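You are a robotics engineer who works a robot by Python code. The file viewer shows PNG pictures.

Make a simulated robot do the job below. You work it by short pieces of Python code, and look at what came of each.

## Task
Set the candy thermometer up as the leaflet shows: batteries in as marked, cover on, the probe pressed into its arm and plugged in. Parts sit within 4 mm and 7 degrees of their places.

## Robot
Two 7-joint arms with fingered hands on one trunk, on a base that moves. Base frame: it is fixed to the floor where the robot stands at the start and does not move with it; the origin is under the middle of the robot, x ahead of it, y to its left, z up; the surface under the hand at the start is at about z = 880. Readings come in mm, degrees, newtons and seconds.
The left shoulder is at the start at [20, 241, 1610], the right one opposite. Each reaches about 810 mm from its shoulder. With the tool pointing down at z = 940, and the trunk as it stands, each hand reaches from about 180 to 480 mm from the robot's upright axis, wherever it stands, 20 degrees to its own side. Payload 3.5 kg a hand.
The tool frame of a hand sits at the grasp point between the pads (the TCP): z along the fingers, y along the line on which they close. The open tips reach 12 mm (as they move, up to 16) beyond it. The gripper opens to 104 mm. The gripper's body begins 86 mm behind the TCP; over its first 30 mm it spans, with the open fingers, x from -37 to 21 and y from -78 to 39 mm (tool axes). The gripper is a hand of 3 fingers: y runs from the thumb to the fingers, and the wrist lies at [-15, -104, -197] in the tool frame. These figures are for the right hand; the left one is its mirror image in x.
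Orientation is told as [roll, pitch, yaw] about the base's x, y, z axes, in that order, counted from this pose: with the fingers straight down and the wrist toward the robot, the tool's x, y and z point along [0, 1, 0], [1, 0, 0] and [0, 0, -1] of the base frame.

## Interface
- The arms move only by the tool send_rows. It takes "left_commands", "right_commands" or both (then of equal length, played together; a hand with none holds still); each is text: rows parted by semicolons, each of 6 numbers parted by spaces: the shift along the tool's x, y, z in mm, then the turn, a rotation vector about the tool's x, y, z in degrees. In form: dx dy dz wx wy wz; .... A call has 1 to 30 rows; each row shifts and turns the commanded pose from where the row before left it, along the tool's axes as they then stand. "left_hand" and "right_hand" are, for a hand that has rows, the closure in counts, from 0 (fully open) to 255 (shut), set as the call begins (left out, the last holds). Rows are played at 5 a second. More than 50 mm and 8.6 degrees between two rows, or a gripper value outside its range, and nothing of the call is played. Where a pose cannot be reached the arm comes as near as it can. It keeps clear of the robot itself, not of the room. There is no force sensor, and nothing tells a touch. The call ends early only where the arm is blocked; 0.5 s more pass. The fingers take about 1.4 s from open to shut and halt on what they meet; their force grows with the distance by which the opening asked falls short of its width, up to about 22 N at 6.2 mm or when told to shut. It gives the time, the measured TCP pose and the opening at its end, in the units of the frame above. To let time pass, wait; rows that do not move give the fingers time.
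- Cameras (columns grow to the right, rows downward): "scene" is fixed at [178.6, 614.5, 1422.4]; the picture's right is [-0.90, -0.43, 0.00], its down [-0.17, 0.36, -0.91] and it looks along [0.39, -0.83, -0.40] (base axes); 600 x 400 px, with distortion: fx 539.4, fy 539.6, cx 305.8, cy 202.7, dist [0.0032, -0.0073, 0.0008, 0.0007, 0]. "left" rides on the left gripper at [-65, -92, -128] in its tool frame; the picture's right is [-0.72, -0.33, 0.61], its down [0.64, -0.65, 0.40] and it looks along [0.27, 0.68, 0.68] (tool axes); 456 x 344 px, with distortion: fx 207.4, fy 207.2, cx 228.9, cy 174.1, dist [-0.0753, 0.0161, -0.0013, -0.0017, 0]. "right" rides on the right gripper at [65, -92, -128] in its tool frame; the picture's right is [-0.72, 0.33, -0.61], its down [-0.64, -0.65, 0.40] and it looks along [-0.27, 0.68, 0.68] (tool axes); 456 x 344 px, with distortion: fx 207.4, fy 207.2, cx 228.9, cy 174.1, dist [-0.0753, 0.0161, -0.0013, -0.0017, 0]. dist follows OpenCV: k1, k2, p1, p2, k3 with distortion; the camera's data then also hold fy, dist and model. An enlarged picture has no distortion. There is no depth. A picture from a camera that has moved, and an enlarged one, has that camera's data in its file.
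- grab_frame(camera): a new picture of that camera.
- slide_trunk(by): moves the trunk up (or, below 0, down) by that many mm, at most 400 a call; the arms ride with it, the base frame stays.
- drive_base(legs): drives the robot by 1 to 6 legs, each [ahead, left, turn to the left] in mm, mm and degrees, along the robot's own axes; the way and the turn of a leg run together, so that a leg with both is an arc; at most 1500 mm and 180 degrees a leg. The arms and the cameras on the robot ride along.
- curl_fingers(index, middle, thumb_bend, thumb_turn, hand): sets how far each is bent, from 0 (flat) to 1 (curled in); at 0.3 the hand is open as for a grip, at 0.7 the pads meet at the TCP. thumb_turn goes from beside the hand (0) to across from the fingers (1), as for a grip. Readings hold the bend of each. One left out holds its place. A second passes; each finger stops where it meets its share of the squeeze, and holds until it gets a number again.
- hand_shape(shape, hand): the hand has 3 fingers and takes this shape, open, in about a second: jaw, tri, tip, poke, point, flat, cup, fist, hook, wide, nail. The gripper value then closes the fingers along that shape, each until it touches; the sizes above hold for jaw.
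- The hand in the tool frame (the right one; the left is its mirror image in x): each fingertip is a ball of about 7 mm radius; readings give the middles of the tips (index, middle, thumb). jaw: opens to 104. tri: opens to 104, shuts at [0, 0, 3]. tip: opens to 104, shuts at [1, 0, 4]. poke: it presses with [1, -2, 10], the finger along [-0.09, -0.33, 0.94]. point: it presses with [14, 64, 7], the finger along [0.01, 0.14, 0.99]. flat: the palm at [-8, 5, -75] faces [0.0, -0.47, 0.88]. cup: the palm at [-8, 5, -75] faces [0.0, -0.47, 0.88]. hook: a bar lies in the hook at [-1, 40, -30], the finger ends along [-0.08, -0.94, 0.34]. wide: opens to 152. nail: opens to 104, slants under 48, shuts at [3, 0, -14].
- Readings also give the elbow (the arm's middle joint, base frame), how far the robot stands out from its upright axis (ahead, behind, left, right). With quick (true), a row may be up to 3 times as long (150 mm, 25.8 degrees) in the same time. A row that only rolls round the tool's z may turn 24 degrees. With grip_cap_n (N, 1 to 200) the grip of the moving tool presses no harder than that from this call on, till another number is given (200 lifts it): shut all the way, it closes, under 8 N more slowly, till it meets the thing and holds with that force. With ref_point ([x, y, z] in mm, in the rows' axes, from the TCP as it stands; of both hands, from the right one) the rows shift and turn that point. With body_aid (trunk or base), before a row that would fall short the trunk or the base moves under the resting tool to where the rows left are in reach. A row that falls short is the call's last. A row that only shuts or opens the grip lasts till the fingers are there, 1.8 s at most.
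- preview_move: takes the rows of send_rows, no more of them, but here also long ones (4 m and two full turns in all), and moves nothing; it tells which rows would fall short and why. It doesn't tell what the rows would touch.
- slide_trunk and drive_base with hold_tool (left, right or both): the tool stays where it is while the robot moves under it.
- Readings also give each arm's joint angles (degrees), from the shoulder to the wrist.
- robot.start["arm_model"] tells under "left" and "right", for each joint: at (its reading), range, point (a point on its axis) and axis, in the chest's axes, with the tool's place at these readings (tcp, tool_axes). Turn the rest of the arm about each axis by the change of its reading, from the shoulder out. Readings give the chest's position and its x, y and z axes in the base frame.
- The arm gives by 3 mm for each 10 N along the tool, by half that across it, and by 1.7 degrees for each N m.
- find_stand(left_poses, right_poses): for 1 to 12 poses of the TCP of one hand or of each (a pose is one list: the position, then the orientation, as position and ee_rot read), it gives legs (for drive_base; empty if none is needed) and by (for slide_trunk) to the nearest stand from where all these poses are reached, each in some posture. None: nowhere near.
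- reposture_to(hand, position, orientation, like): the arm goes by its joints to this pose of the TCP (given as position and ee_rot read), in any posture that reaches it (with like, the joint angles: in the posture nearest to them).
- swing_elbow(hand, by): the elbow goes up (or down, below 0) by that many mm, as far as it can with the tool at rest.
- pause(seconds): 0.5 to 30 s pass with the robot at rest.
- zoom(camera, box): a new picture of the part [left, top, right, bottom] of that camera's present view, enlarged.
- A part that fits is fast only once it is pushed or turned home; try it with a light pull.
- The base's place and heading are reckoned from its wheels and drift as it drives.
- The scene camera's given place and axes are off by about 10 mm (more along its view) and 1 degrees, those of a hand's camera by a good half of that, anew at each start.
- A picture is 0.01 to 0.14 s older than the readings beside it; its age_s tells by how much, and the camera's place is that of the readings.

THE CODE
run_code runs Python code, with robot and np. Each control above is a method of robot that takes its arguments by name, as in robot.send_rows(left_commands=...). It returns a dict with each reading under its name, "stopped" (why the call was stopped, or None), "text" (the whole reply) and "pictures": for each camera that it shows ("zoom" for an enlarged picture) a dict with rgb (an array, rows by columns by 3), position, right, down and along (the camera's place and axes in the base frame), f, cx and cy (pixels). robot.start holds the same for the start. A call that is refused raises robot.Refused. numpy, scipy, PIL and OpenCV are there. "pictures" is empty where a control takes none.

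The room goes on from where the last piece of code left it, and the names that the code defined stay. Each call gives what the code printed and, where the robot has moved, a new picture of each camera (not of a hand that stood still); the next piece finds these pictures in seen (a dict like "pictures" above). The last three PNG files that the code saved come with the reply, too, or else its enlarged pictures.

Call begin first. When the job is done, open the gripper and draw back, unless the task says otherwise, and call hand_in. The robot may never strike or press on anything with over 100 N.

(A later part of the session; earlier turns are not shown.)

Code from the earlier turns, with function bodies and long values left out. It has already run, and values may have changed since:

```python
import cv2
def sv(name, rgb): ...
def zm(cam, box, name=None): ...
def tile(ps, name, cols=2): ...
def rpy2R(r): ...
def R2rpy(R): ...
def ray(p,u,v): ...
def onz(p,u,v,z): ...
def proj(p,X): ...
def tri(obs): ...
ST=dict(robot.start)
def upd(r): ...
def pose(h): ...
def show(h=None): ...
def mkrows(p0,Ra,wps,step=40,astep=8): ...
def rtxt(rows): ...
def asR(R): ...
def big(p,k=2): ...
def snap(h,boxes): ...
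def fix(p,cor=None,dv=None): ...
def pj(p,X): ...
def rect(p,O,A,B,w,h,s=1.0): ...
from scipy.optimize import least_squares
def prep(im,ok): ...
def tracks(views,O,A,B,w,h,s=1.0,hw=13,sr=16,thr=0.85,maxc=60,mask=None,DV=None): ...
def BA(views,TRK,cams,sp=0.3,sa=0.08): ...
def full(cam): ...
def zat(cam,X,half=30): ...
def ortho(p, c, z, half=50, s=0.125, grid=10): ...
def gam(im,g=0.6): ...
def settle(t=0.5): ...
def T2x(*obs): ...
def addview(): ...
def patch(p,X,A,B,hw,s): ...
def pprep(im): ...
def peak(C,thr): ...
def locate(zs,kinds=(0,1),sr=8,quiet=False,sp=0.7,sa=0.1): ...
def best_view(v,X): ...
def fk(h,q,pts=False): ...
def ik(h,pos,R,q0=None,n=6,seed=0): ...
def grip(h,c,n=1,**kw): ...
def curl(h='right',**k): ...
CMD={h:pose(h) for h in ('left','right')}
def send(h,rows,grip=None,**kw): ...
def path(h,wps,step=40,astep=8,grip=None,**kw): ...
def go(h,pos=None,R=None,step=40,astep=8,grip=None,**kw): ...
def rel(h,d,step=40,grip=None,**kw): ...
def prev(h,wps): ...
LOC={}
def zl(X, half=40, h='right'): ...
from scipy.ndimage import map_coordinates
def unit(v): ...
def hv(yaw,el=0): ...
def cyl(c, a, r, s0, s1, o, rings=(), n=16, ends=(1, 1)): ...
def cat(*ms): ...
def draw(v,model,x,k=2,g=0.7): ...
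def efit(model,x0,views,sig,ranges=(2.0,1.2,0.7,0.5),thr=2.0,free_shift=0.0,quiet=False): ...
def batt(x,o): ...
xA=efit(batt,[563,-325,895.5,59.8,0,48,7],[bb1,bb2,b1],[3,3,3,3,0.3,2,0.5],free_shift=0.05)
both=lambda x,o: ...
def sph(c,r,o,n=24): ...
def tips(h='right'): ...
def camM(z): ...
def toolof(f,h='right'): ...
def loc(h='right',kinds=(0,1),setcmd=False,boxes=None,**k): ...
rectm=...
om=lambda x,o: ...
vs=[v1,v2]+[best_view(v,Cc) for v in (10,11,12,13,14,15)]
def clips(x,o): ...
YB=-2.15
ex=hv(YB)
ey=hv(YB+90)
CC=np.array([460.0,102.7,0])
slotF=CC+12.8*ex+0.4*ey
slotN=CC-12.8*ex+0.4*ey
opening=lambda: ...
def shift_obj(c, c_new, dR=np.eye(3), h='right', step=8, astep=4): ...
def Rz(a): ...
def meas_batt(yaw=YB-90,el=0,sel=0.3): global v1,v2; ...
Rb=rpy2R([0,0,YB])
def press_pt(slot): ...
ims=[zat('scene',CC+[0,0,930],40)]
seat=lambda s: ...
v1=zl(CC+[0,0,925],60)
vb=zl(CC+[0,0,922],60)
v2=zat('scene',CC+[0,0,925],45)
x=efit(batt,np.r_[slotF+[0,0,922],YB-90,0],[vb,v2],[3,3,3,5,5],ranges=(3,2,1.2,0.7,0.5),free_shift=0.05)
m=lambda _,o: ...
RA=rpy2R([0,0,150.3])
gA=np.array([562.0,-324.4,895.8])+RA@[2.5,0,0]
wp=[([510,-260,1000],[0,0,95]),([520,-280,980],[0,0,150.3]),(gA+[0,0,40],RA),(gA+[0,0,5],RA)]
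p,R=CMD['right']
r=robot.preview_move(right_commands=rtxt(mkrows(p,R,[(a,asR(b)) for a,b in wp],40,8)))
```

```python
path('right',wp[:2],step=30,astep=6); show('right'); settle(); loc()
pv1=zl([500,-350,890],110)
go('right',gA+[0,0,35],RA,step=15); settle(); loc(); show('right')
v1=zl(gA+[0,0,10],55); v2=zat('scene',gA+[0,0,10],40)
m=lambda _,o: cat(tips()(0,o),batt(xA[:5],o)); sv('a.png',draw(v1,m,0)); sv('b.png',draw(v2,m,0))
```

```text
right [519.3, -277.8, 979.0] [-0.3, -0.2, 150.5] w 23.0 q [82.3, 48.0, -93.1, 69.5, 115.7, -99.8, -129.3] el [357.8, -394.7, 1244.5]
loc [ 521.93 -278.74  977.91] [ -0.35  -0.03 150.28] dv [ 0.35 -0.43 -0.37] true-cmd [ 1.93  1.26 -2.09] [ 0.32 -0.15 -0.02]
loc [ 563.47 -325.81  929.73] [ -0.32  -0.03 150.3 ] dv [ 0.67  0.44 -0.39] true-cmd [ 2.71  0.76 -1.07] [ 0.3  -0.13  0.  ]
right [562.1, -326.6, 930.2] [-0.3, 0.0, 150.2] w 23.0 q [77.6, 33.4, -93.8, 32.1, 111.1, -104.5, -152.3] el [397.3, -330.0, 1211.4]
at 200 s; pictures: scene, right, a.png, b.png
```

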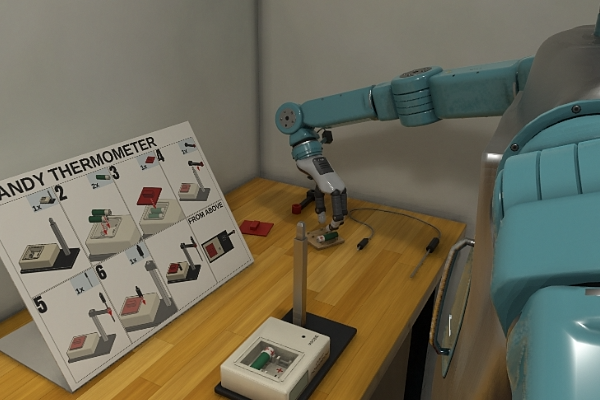

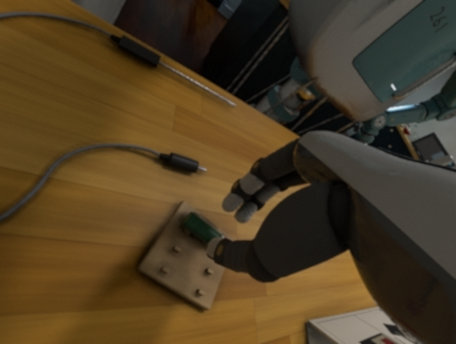

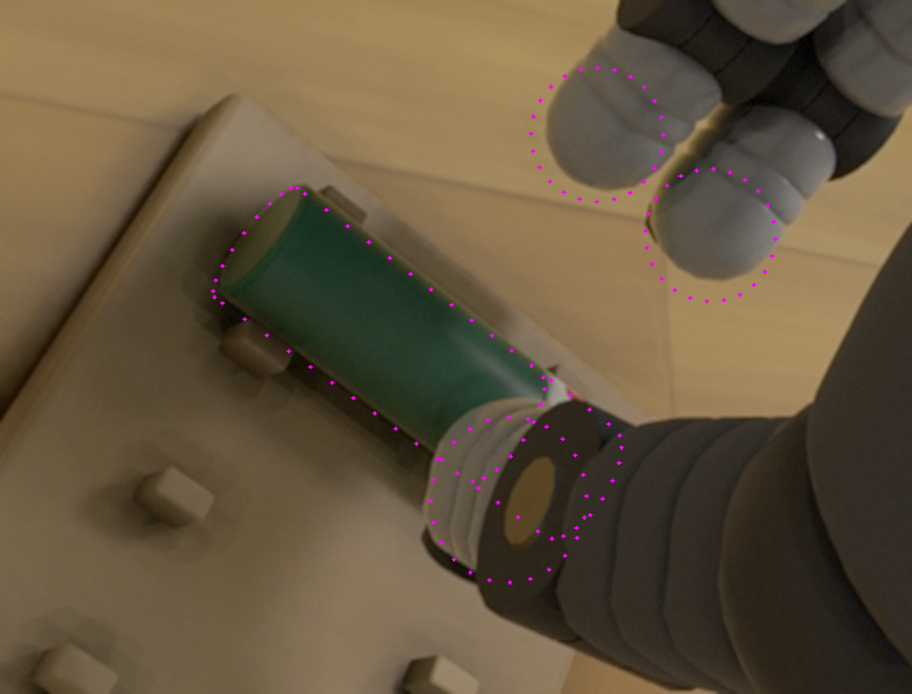

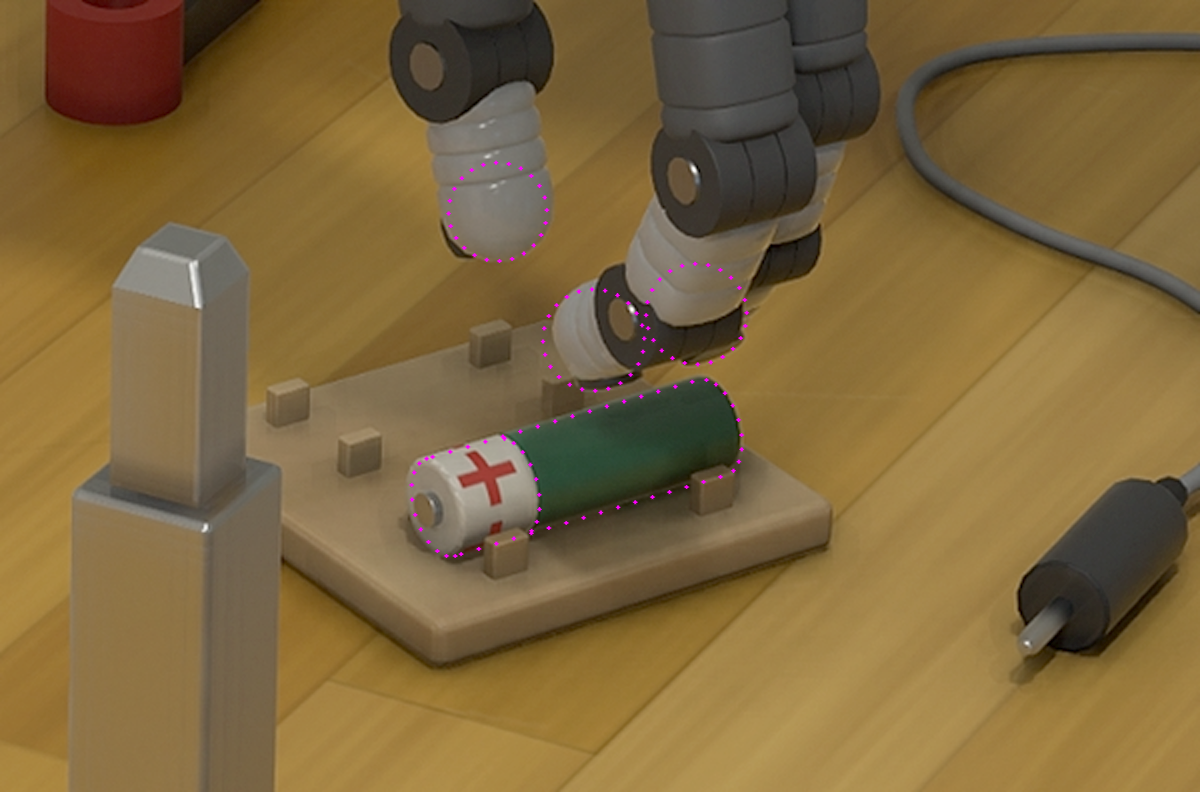

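```python
CMD['right']=(LOC['right']['tp'],LOC['right']['tR'])
gA2=np.array([562.0,-324.4,895.8])-RA@[-2.5,1.5,6.3]
go('right',gA2+[0,0,8],RA,step=8); go('right',gA2,RA,step=4); settle(); loc(); show('right'); print(gA2)
grip('right',255,grip_cap_n=8); settle(); print(ST['right_gripper_width'],ST['right_fingertips'])
rel('right',[0,0,16],step=6); rel('right',[-15,10,40],step=15); settle(); loc(); print(ST['right_gripper_width'],ST['right_fingertips'])
x=meas_batt(60.3); sv('a.png',draw(v1,batt,x)); sv('b.png',draw(v2,batt,x))
```

```text
loc [ 562.08 -327.93  902.26] [  0.03   0.28 150.25] dv [ 0.47  0.32 -0.35] true-cmd [ 0.02 -0.62  0.16] [-0.17 -0.23 -0.05]
right [558.7, -327.3, 903.2] [0.0, 0.3, 150.2] w 23.0 q [74.5, 29.2, -93.5, 23.6, 109.6, -103.1, -157.1] el [398.3, -311.2, 1194.7]
[ 562.06 -327.31  902.1 ]
255 9.5 [[5.9, 13.0, 3.5], [-11.0, 13.0, 4.5], [-0.7, -11.5, 3.3]] [0.65, 0.65, 0.67, 1.0]
10.0 [[5.9, 13.0, 3.5], [-10.4, 11.9, 3.9], [-0.7, -11.5, 3.3]]
loc [ 545.59 -317.39  957.69] [  0.09   0.38 150.29] dv [ 0.91  0.09 -0.62] true-cmd [-1.47 -0.08 -0.41] [-0.26 -0.29 -0.02]
10.0 [[5.9, 13.0, 3.5], [-10.4, 11.9, 3.9], [-0.7, -11.5, 3.3]]
fit [ 546.04 -313.84  951.62   56.74    0.41] n [38, 54] med mm 0.11 ('shift', array([-0.01, -0.02, -0.02,  0.  ]))
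in hand [-3.31  1.41  6.05] [-1.   -0.06 -0.01]
at 207 s; pictures: scene, right, a.png, b.png
```

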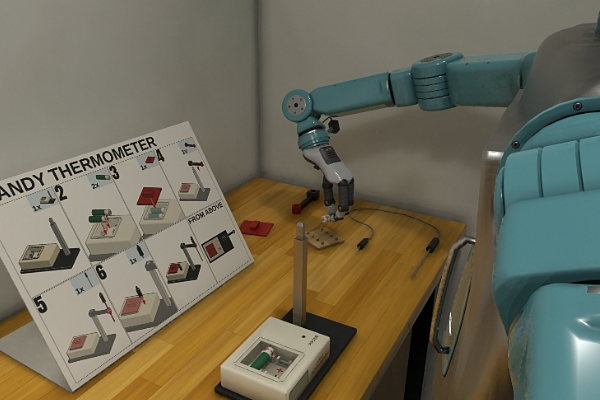

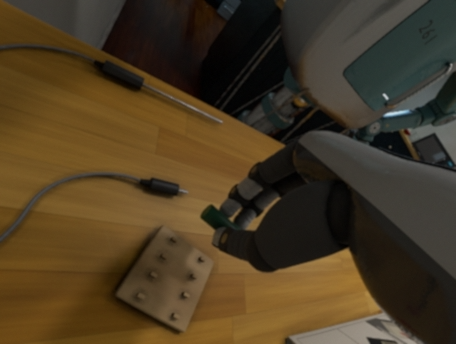

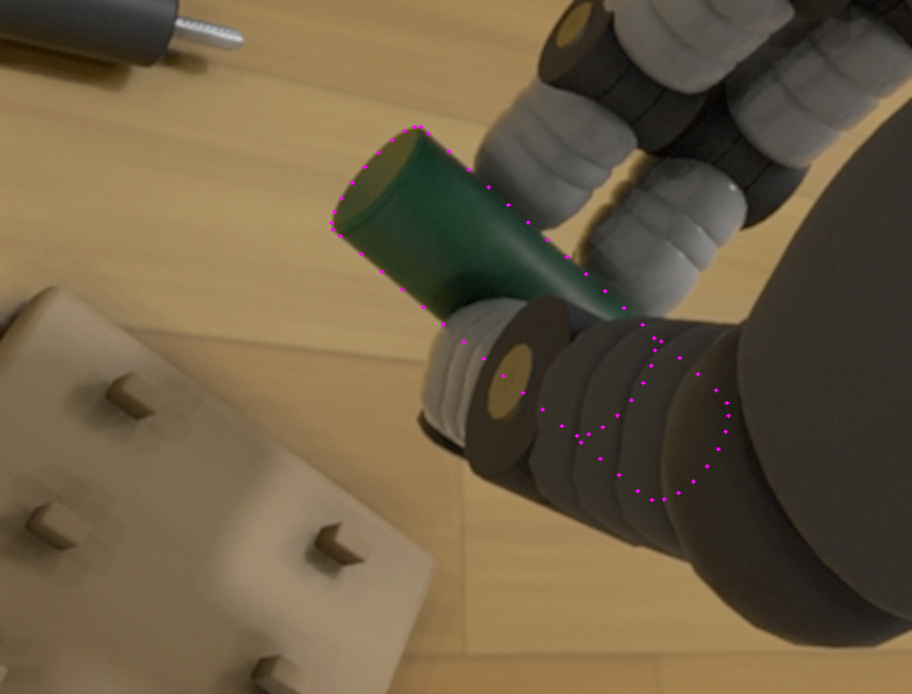

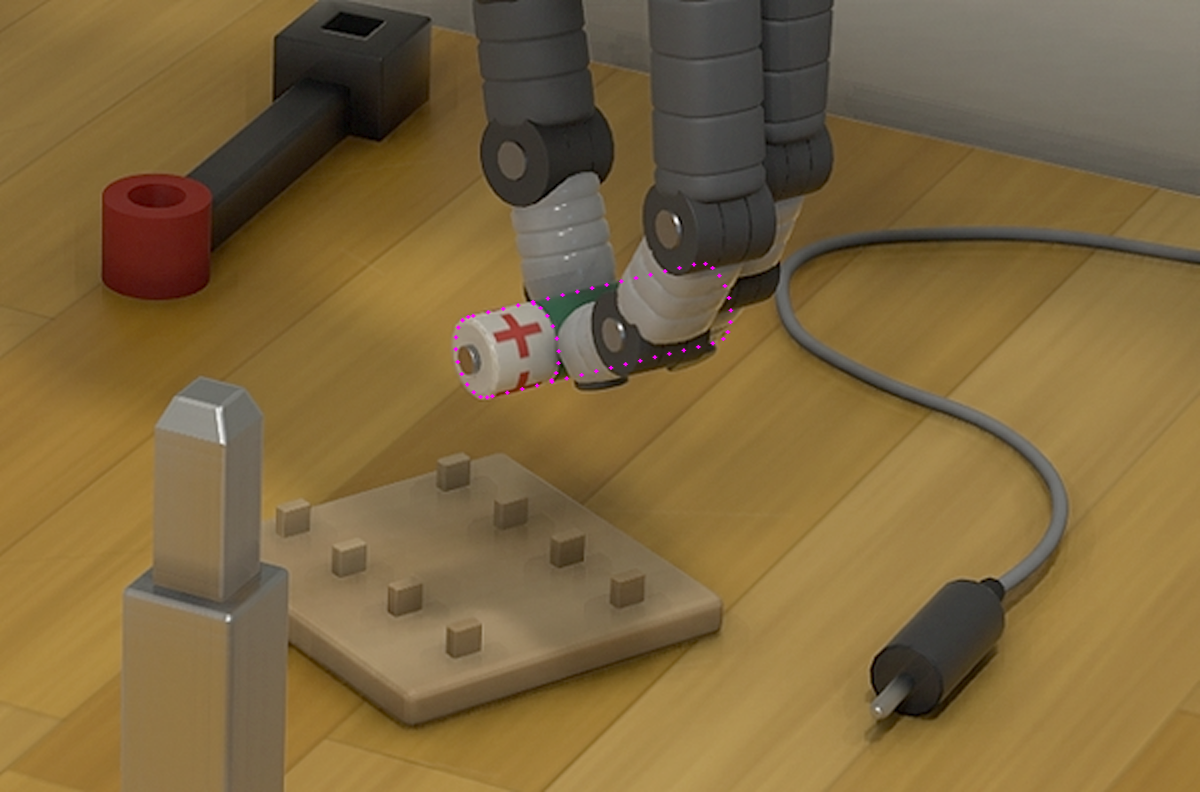

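```python
inh=np.array([-3.0,1.5,6.2]); Rp=rpy2R([0,0,YB+2.5])
wp=[([515,-270,1000],[0,0,140]),([520,-250,1040],[0,0,70]),([520,-220,1090],[0,0,20]),([520,-130,1135],[0,0,10]),([500,80,1135],[0,0,5]),(slotN+[10,0,1050]-Rp@inh,Rp),(slotN+[0,0,965]-Rp@inh,Rp)]
if prev('right',wp):
    path('right',wp,step=25,astep=5); settle(); loc(); show('right')
    x=meas_batt(); m=lambda _,o: cat(batt(x,o),opening()); print(x[:3]-slotN)
    sv('a.png',draw(v1,m,0)); sv('b.png',draw(v2,m,0))
```

```text
21 every row is in reach
loc [443.82 107.06 972.49] [0.12 0.03 0.59] dv [-0.67  0.74 -0.1 ] true-cmd [-1.89  0.49  1.29] [0.12 0.03 0.24]
right [443.8, 105.2, 972.9] [0.0, 0.1, 0.6] w 8.5 q [88.4, -0.2, -108.6, 114.5, 44.1, -93.8, 120.1] el [436.9, -162.9, 1245.0]
fit [445.43 104.06 965.38 -91.2   -2.22] n [32, 45] med mm 0.12 ('shift', array([ 0.01, -0.03,  0.03,  0.01]))
in hand [-3.03  1.59  7.1 ] [-1.   -0.03  0.04]
[ -1.79   0.48 965.38]
at 219 s; pictures: scene, right, a.png, b.png
```

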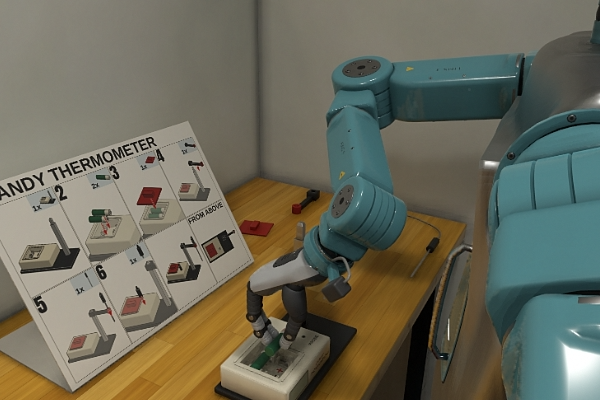

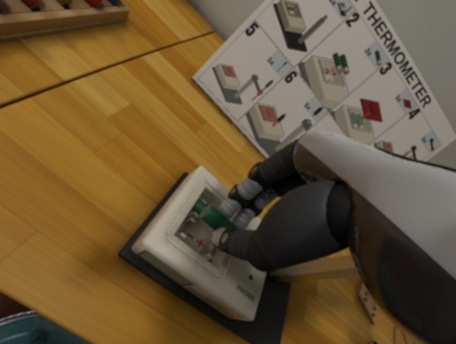

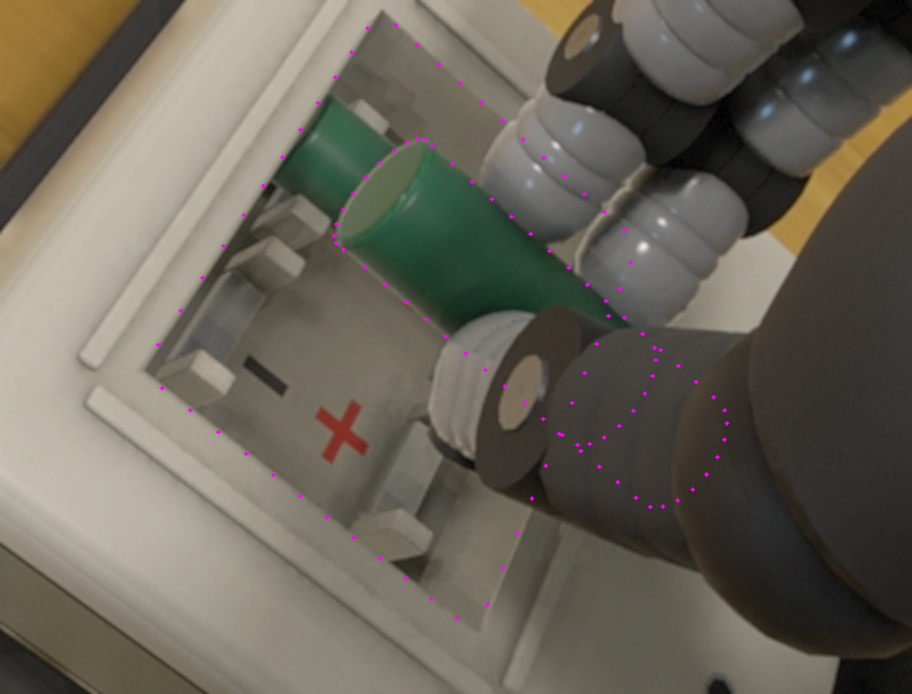

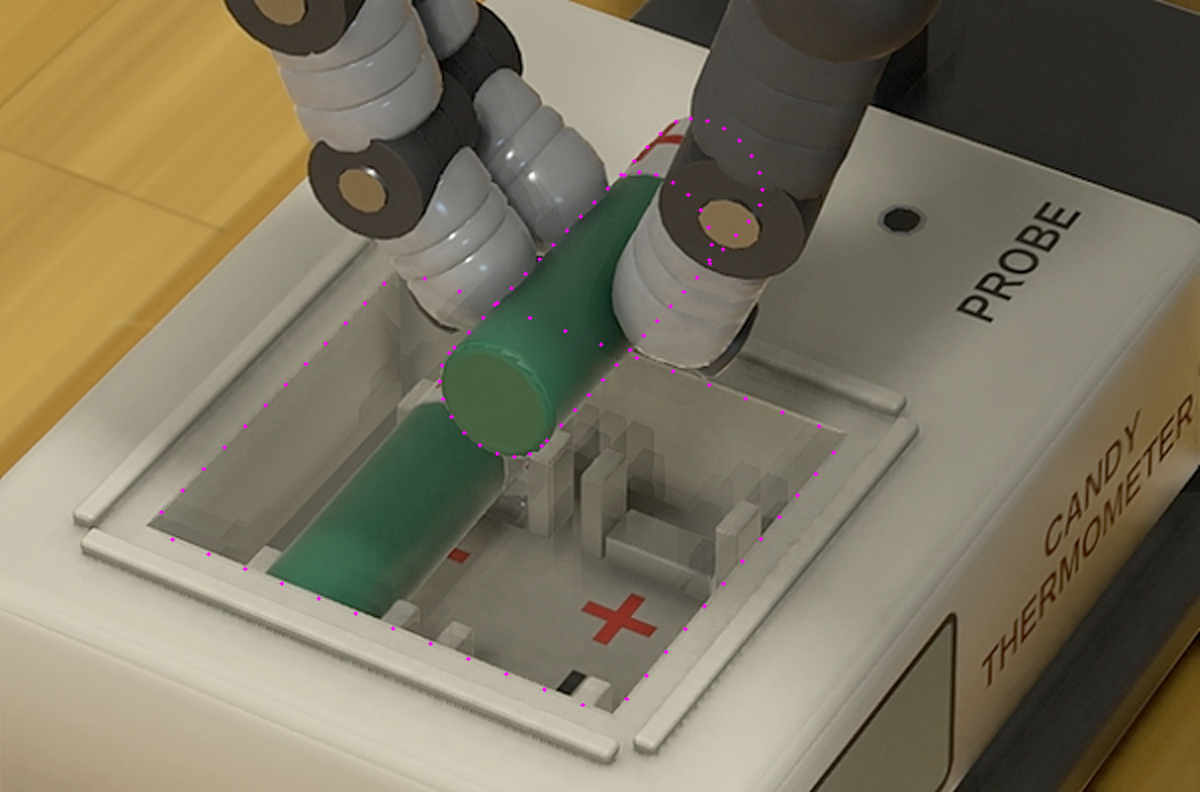

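```python
shift_obj(x[:3],slotN+0.5*ex+[0,0,945],Rz(YB-90-x[3])); settle(); loc(); x=meas_batt(); print('err',x[:3]-slotN)
shift_obj(x[:3],slotN+0.6*ex+[0,0,935.5],Rz(0.5*(YB-90-x[3])),step=4); settle(); loc(); x=meas_batt(); print('err',x[:3]-slotN,ST['right_fingertips'])
m=lambda _,o: cat(batt(x,o),opening()); sv('a.png',draw(v1,m,0)); sv('b.png',draw(v2,m,0))
```

```text
loc [445.31 106.57 950.96] [-0.12 -0.09 -0.74] dv [-0.22  0.22 -0.61] true-cmd [-2.74  0.47  0.14] [-0.12 -0.09 -0.14]
fit [446.93 103.49 943.88 -92.4   -2.37] n [36, 43] med mm 0.14 ('shift', array([ 0.02, -0.03,  0.03,  0.02]))
in hand [-3.04  1.65  7.08] [-1.   -0.03  0.04]
err [ -0.3   -0.09 943.88]
loc [446.67 105.93 941.78] [-0.12 -0.09 -0.75] dv [-0.86  0.79  0.1 ] true-cmd [-2.27 -0.23 -0.66] [-0.12 -0.09 -0.27]
fit [447.33 104.16 935.74 -93.99  -1.05] n [31, 46] med mm 0.17 ('shift', array([ 0.01, -0.03,  0.03,  0.02]))
in hand [-1.75  0.68  6.04] [-1.   -0.06  0.02]
err [  0.11   0.58 935.74] [[4.9, 11.9, 3.9], [-10.4, 11.9, 3.9], [-0.2, -11.5, 3.2]]
at 223 s; pictures: scene, right, a.png, b.png
```

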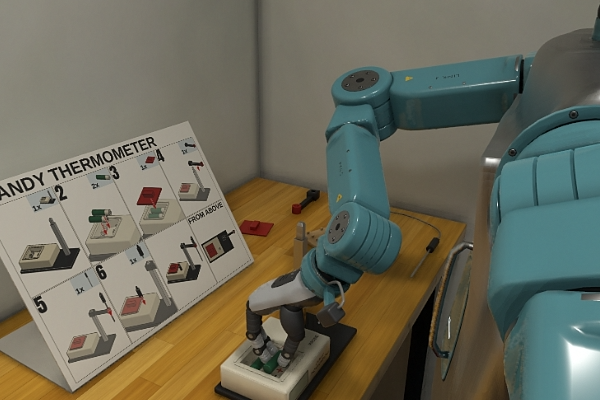

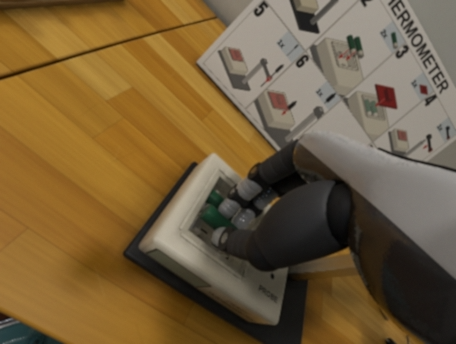

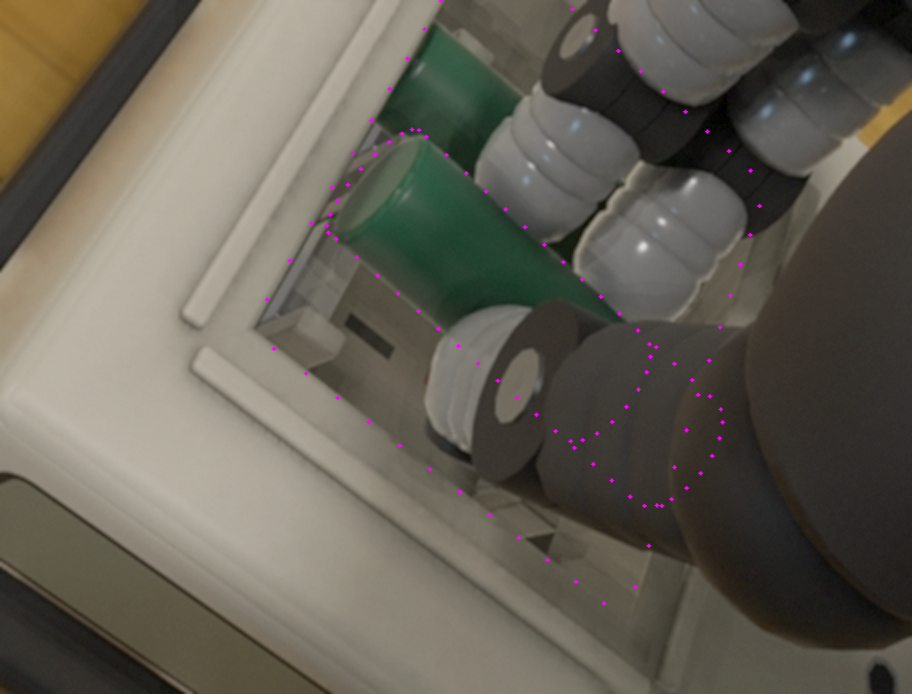

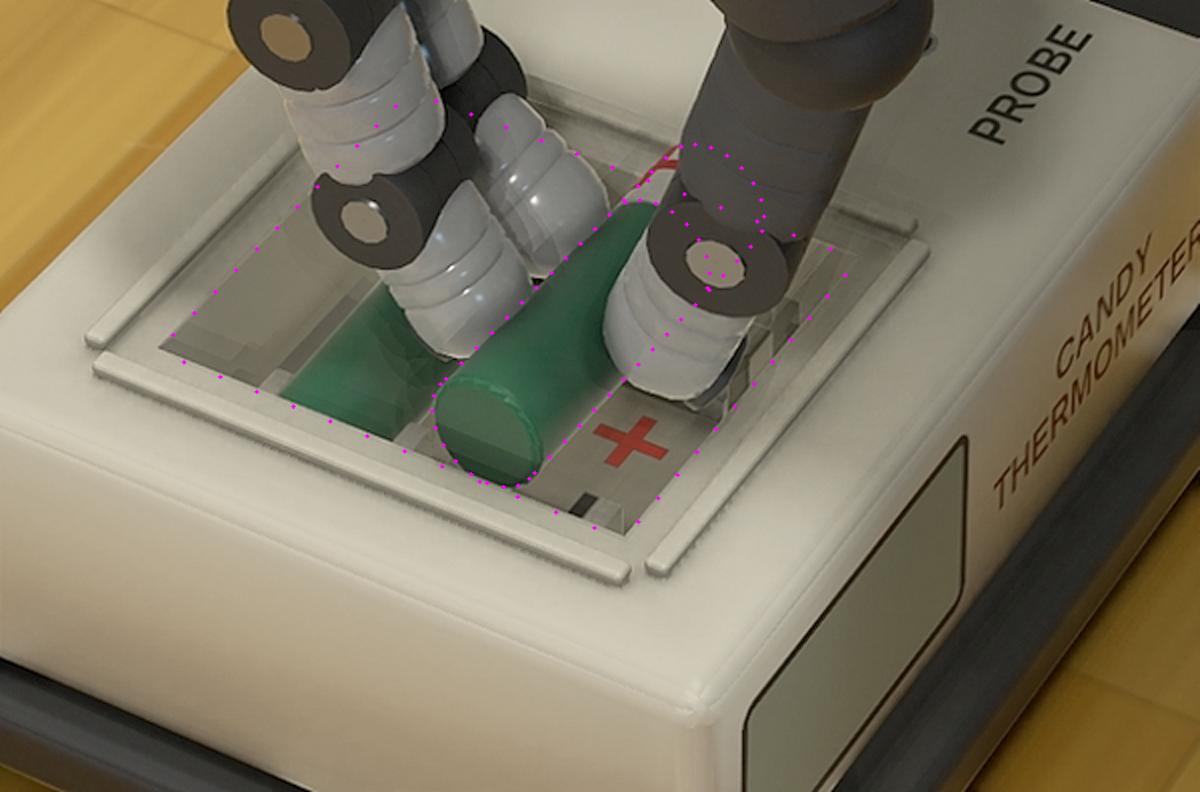

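```python
rel('right',[-0.5,0.3,-1.0],step=2)
grip('right',212); settle()
rel('right',[0,0,12],step=6); rel('right',[0,0,20],step=15); go('right',[490,85,1000],[0,0,10],step=20); settle(); loc()
vb=zl(CC+[0,0,922],60); v2=zat('scene',CC+[0,0,925],45)
x=efit(batt,np.r_[slotN+[0,0,927],YB-90,0],[vb,v2],[3,3,3,5,5],ranges=(3,2,1.2,0.7,0.5),free_shift=0.05); print(x[:3]-slotN)
m=lambda _,o: cat(batt(x,o),opening()); sv('a.png',draw(vb,m,0)); sv('b.png',draw(v2,m,0))
```

```text
212 19.9 [[5.9, 15.9, 4.1], [-10.7, 15.6, 3.8], [-0.7, -16.4, 2.2]] [0.63, 0.63, 0.61, 1.0]
loc [ 487.66   84.33 1000.56] [-0.24 -0.17  9.78] dv [-0.2   1.35  1.22] true-cmd [-2.34 -0.67  0.56] [-0.21 -0.21 -0.22]
fit [449.24 100.45 941.11 -89.59   3.46] n [58, 59] med mm 0.12 ('shift', array([-8.69,  0.01, -0.01, 13.03]))
[  2.02  -3.13 941.11]
at 238 s; pictures: scene, right, a.png, b.png
```

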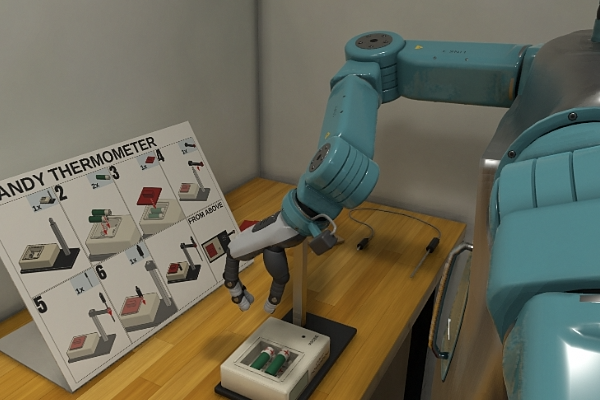

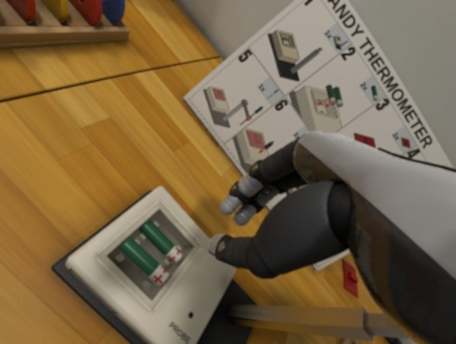

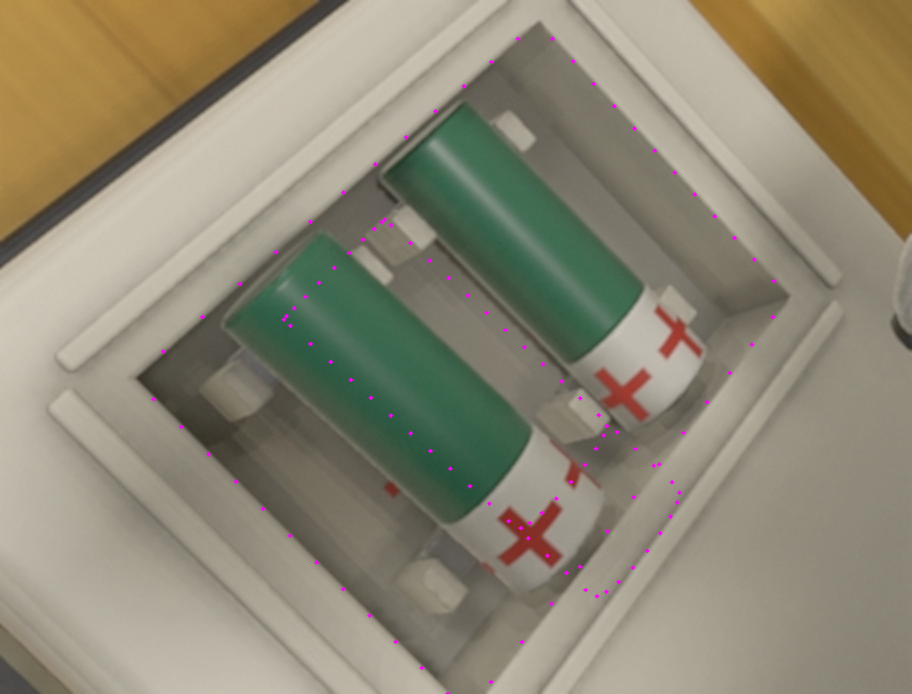

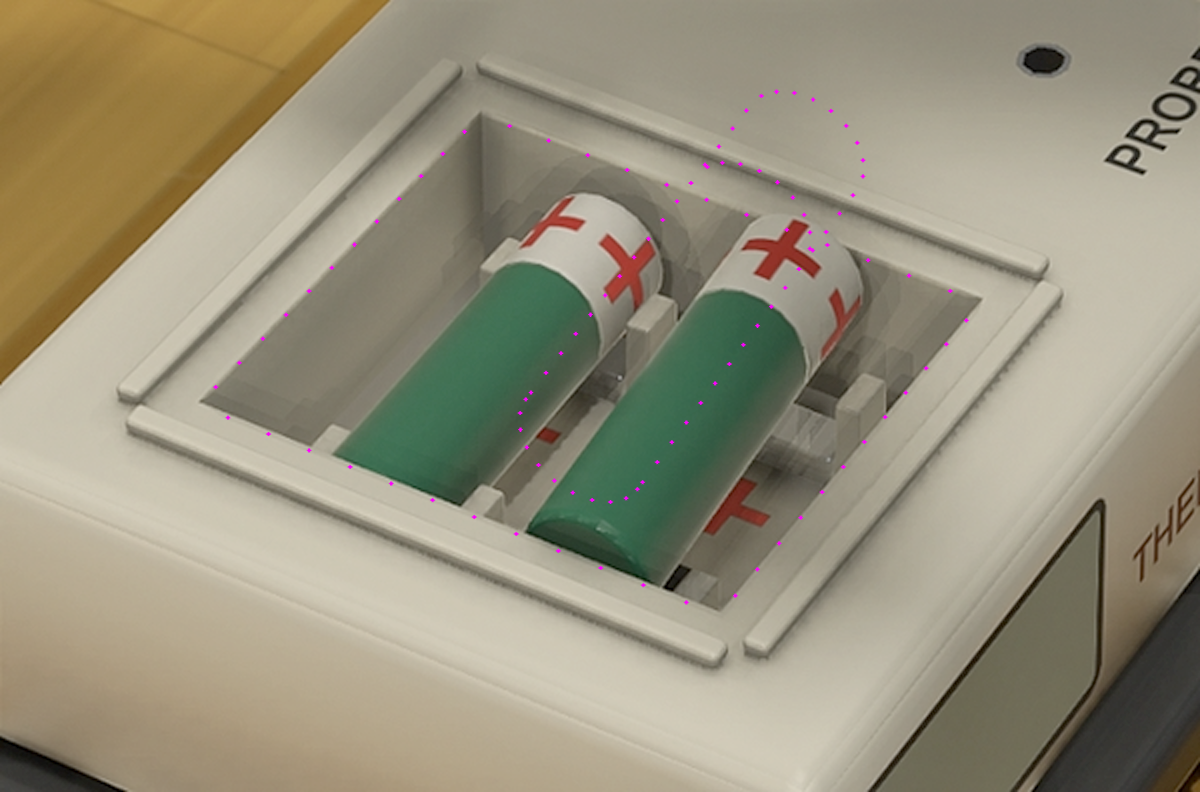

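```python
def efit(model,x0,views,sig,ranges=(2.0,1.2,0.7,0.5),thr=2.0,free_shift=0.0,quiet=False):
    x0=np.array(x0,float); x=x0.copy(); sig=np.array(sig,float); nx=len(x)
    IM=[cv2.GaussianBlur(gam(v['rgb'],0.6).astype(np.float32),(0,0),0.8) for v in views]
    sh=np.zeros(2*len(views))
    for rg in ranges:
        M=[]
        for k,(v,im) in enumerate(zip(views,IM)):
            P,T,V=model(x,v['position']); mmpx=np.mean((P-v['position'])@v['along'])/v['f']
            u=pj(v,P); t=pj(v,P+0.1*T)-u; t/=np.linalg.norm(t,axis=1)[:,None]+1e-9; nrm=np.c_[-t[:,1],t[:,0]]; u=u+sh[2*k:2*k+2]/mmpx
            ss=np.arange(-rg/mmpx-1,rg/mmpx+1.01,0.25); G=0
            for off in(-1.5,0,1.5):
                q=u[:,None]+off*t[:,None]+ss[None,:,None]*nrm[:,None]
                G=G+np.stack([map_coordinates(im[...,c],[q[...,1],q[...,0]],order=1,mode='nearest') for c in range(3)],-1)/3
            g=np.linalg.norm(G[:,4:]-G[:,:-4],axis=2); s2=ss[2:-2]
            b=np.argmax(g*(1-0.3*(s2/s2.max())**2),1); H,W=im.shape[:2]
            ok=V&(g[np.arange(len(b)),b]>thr)&(b>0)&(b<len(s2)-1)&(u[:,0]>3)&(u[:,0]<W-3)&(u[:,1]>3)&(u[:,1]<H-3)
            if v.get('mask') is not None:
                ui=np.clip(u.round().astype(int),0,[W-1,H-1]); ok&=~v['mask'][ui[:,1],ui[:,0]]
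            M.append((ok,u+s2[b][:,None]*nrm,nrm,mmpx))
        cs=max(1.5,rg/0.15/3)
        def res(y):
            r=np.concatenate([(((pj(v,model(y[:nx],v['position'])[0])+y[nx+2*k:nx+2*k+2]/mm-q)*nr).sum(1)*mm)[ok]/0.15 for k,(v,(ok,q,nr,mm)) in enumerate(zip(views,M))])
            r=np.sign(r)*cs*np.sqrt(np.log1p((r/cs)**2))
            return np.concatenate([r,(y[:nx]-x0)/sig,y[nx:]/max(free_shift,1e-3)])
        s=least_squares(res,np.r_[x,sh]); x=s.x[:nx]; sh=s.x[nx:]
    if not quiet: print('fit',x,'n',[int(m[0].sum()) for m in M],'med mm',np.round(np.median(np.abs(s.fun[:-len(s.x)]))*0.15,2),'sd',np.sqrt(np.diag(np.linalg.inv(s.jac.T@s.jac)))[:nx],('shift',sh) if free_shift>0.1 else '')
    return x
x=efit(batt,np.r_[slotN+[0,0,927],YB-90,0],[vb,v2],[3,3,3,5,5],ranges=(3,2,1.2,0.7,0.5),free_shift=0.05); print(x[:3]-slotN)
grip('right',255,grip_cap_n=200)
go('right',press_pt(slotN)+[0,0,960],Rb,step=15); settle(); loc(setcmd=True)
for z in (948,943,939,936,933.5,931.5):
    go('right',press_pt(slotN)+[0,0,z],Rb,step=2 if z<945 else 6); settle(); loc()
go('right',press_pt(slotN)+[0,0,960],Rb,step=8); go('right',[490,85,1000],[0,0,10],step=20); settle(); loc()
vb=zl(CC+[0,0,922],60); v2=zat('scene',CC+[0,0,925],45)
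x=efit(batt,np.r_[slotN+[0,0,922],YB-90,0],[vb,v2],[3,3,3,5,5],ranges=(3,2,1.2,0.7,0.5),free_shift=0.05); print(x[:3]-slotN)
x1=efit(batt,np.r_[slotF+[0,0,922],YB-90,0],[vb,v2],[3,3,3,5,5],ranges=(2,1.2,0.7,0.5),free_shift=0.05); print(x1[:3]-slotF)
m=lambda _,o: cat(batt(x,o),batt(x1,o),opening()); sv('a.png',draw(vb,m,0)); sv('b.png',draw(v2,m,0))
```

```text
fit [447.68 103.66 927.75 -90.13   3.26] n [61, 57] med mm 0.13 sd [0.06 0.07 0.11 0.13 0.24] 
[  0.46   0.08 927.75]
255 0.2 [[7.1, 4.0, 4.0], [-9.9, 1.8, 3.5], [0.5, -0.3, 1.7]] [0.7, 0.72, 0.7, 1.0]
loc [444.94 106.01 960.68] [-0.09 -0.13 -2.17] dv [ 0.79 -0.02  0.87] true-cmd [-1.37  0.3   0.68] [-0.1  -0.13 -0.02]
loc [445.58 104.64 946.83] [-0.1  -0.14 -2.18] dv [-0.28  1.04 -0.41] true-cmd [-0.72 -1.07 -1.17] [-0.11 -0.14 -0.03]
loc [444.9  104.03 942.15] [-0.12 -0.12 -2.16] dv [0.26 0.24 0.33] true-cmd [-1.41 -1.69 -0.85] [-0.13 -0.11 -0.01]
loc [444.04 104.69 939.63] [-0.16 -0.1  -2.16] dv [-0.94  0.38  0.59] true-cmd [-2.26 -1.03  0.63] [-0.16 -0.09 -0.01]
loc [444.1  105.07 935.94] [-0.17 -0.02 -2.15] dv [ 0.09  0.36 -0.28] true-cmd [-2.21 -0.64 -0.06] [-0.17 -0.01  0.  ]
loc [443.96 105.18 934.33] [-0.15 -0.12 -2.14] dv [-0.98 -0.89 -0.23] true-cmd [-2.34 -0.53  0.83] [-0.15 -0.11  0.01]
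loc [444.51 105.86 933.24] [-0.   -0.21 -2.14] dv [0.95 0.97 0.22] true-cmd [-1.79  0.15  1.74] [-0.01 -0.21  0.01]
loc [490.05  83.42 997.87] [0.19 0.17 9.93] dv [-0.74 -0.05 -1.65] true-cmd [ 0.05 -1.58 -2.13] [ 0.16  0.2  -0.07]
fit [447.7  103.94 921.48 -92.58   1.53] n [61, 49] med mm 0.12 sd [0.06 0.07 0.12 0.14 0.29] 
[  0.48   0.36 921.48]
fit [472.89 103.02 921.54 -92.35   1.44] n [61, 48] med mm 0.12 sd [0.07 0.07 0.12 0.16 0.31] 
[  0.08   0.4  921.54]
at 272 s; pictures: scene, right, a.png, b.png
```

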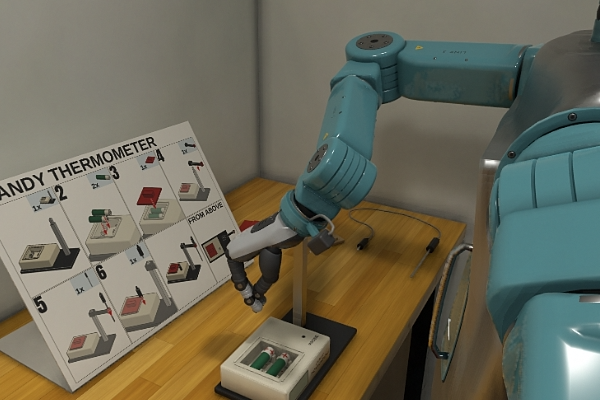

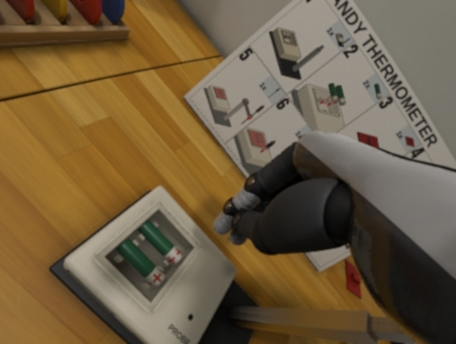

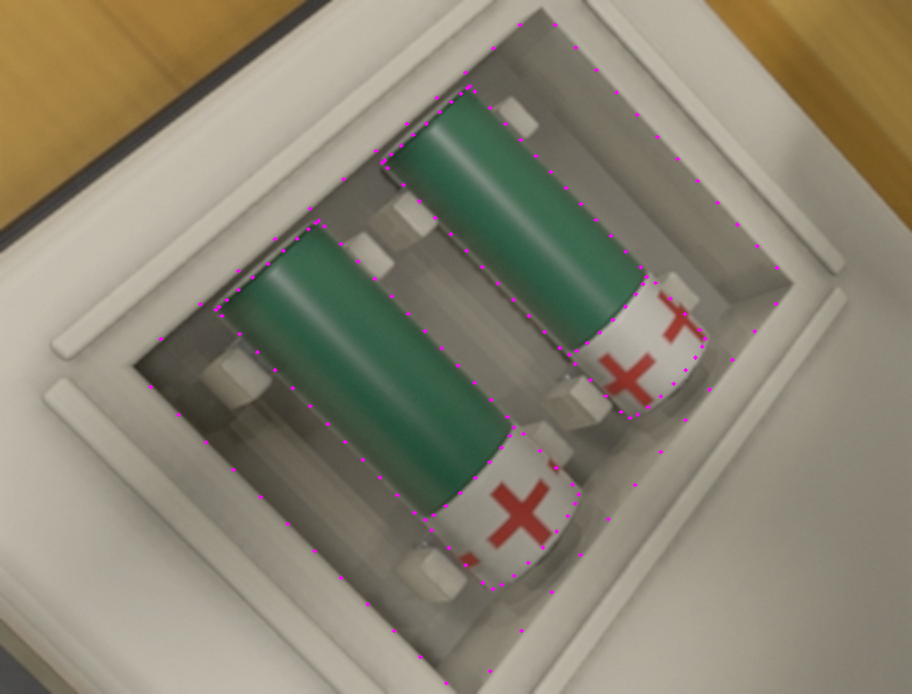

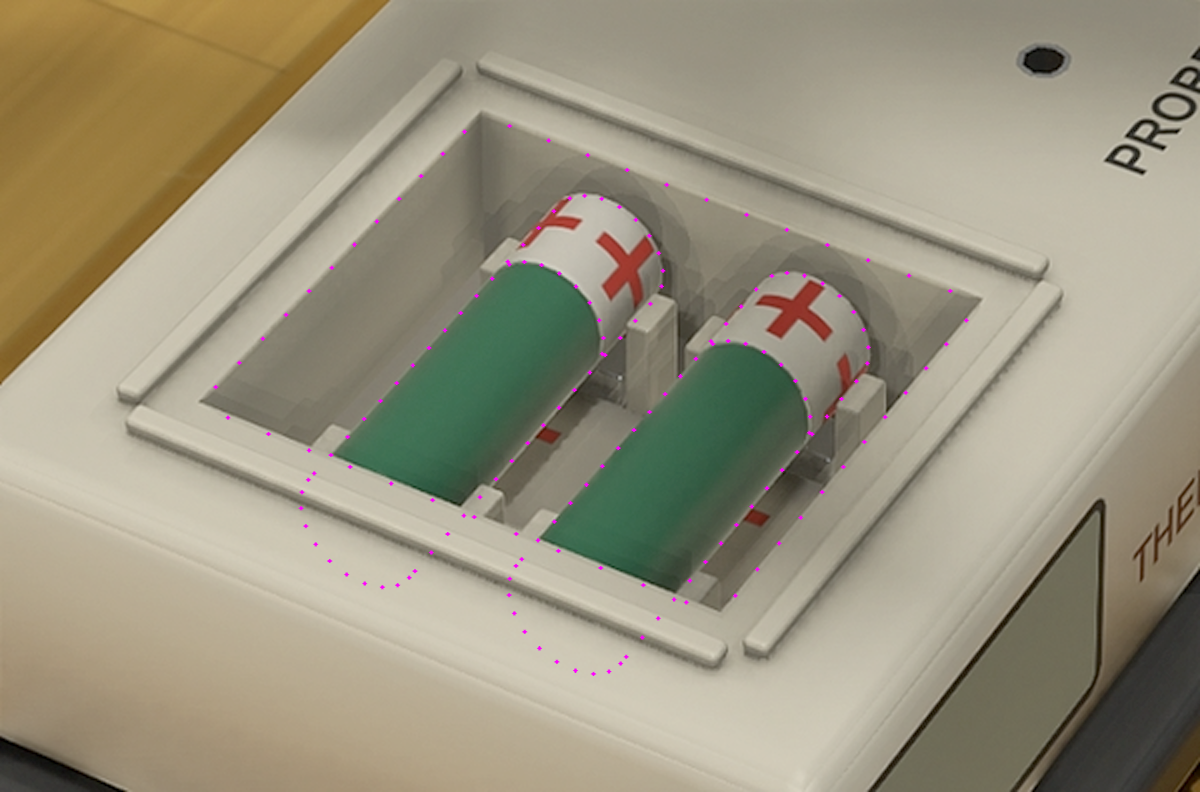

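```python
def rims(x,o):
    c=np.array(x[:3]); e1,e2=hv(x[3]),hv(x[3]+90)
    return cat(*[rectm(c+s*x[4]*e1,x[3],x[6],x[7],8) for s in(1,-1)],*[rectm(c+s*x[5]*e2,x[3],x[8],x[6],8) for s in(1,-1)])
xr=efit(rims,[460,102.7,932.7,-2.15,37.3,33,2.4,62,70],[vb,v2]+vs[2:],[2,2,2,1,2,2,1,3,3],ranges=(1.2,0.8,0.5),thr=1.0,free_shift=0.1)
sv('a.png',draw(vb,rims,xr))
grip('right',150)
go('right',[510,60,1135],[0,0,10],step=30); go('right',[525,-45,1130],[0,0,10],step=30); settle(); loc(); PT=[zl([485,-25,1065],35)]
go('right',[480,-70,1130],[0,0,40],step=30); settle(); loc(); PT.append(zl([485,-25,1065],35))
go('right',[545,-110,1110],[0,0,45],step=30); settle(); loc(); PT.append(zl([485,-25,1065],35))
PT.append(zat('scene',[485,-25,1060],25))
tile([gam(p['rgb']) for p in PT],'b.png')
```

```text
fit [460.16 102.58 932.25  -2.13  37.25  33.05   2.32  61.08  69.51] n [85, 126, 84, 62, 53, 101, 99, 87] med mm 0.07 sd [0.04 0.04 0.1  0.01 0.02 0.02 0.02 0.04 0.04] 
150 16.3 [[6.3, -1.3, -4.2], [-11.0, 3.3, -6.4], [-0.6, 9.8, -8.3]] [0.75, 0.74, 0.8, 1.0]
loc [ 524.06  -43.67 1129.41] [0.19 0.09 9.97] dv [0.27 0.78 0.16] true-cmd [-0.94  1.33 -0.59] [ 0.17  0.12 -0.03]
loc [ 479.04  -70.02 1129.92] [ 0.09  0.1  39.91] dv [-0.21  0.22  0.17] true-cmd [-0.96 -0.02 -0.08] [ 0.    0.13 -0.09]
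loc [ 544.5  -109.15 1109.06] [ 0.19  0.32 45.03] dv [ 0.38 -1.29  1.27] true-cmd [-0.5   0.85 -0.94] [-0.1   0.36  0.03]
at 307 s; pictures: scene, right, a.png, b.png
```

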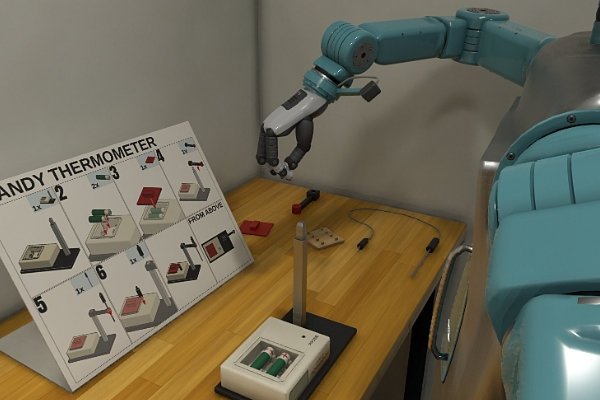

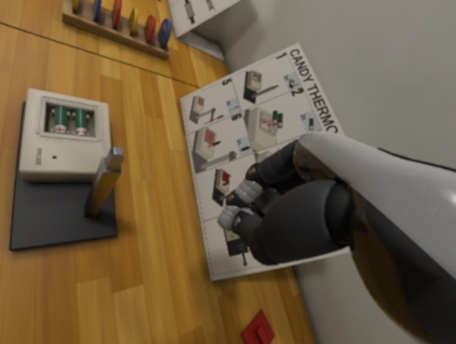

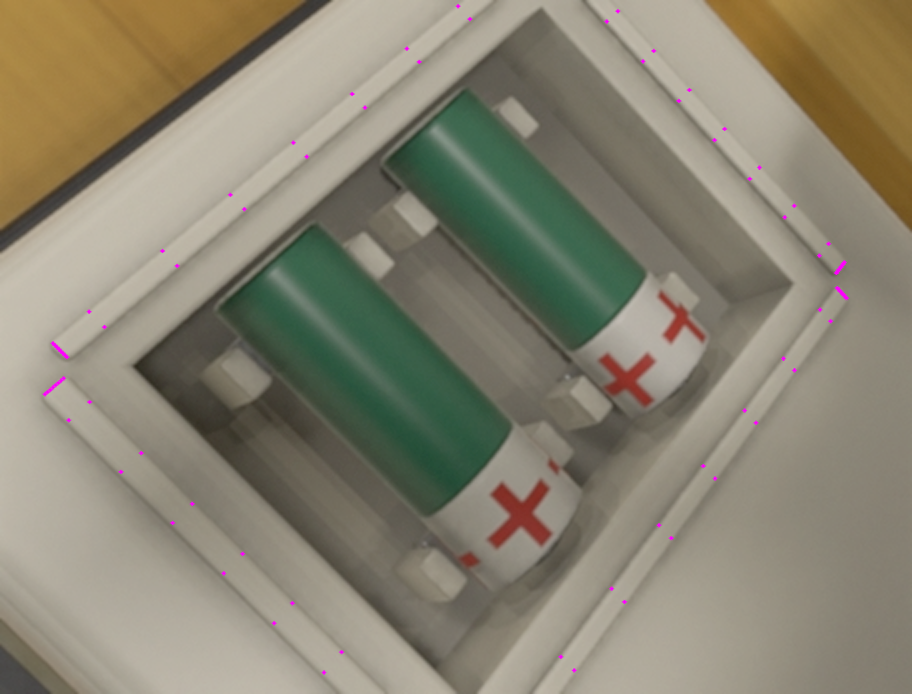

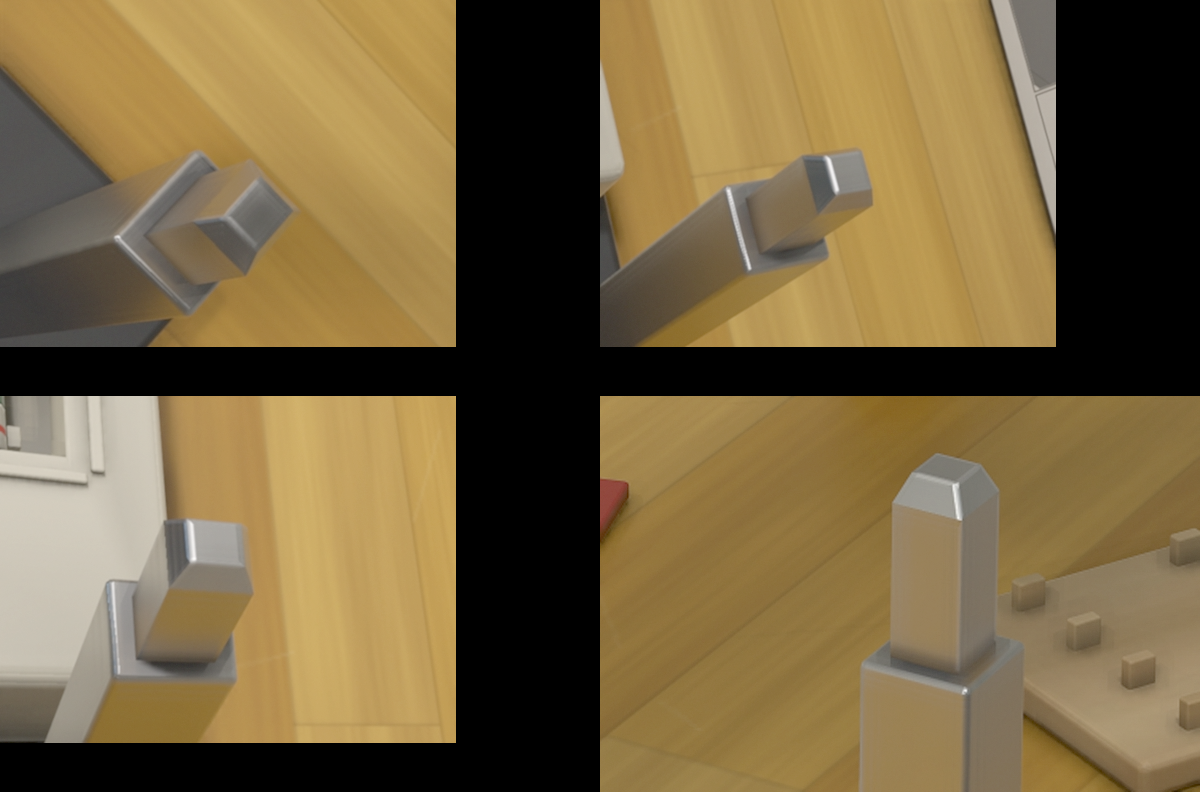

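```python
settle(); print(ST['right_fingertips'],ST['right_bend'])
z=zat('scene',LOC['right']['tp']+[0,0,20],45); sv('a.png',gam(big(z)))
grip('right',0); settle(); print(ST['right_fingertips'],ST['right_bend'])
```

```text
[[6.3, -1.3, -4.2], [-11.0, 3.3, -6.4], [-0.6, 9.8, -8.3]] [0.75, 0.74, 0.8, 1.0]
0 98.4 [[6.0, 57.6, 2.7], [-11.2, 59.1, 4.3], [-0.3, -59.1, 1.8]] [0.31, 0.3, 0.33, 0.97]
[[6.0, 57.6, 2.7], [-11.2, 59.1, 4.3], [-0.3, -59.1, 1.8]] [0.31, 0.3, 0.33, 0.97]
at 313 s; pictures: scene, right, a.png
```

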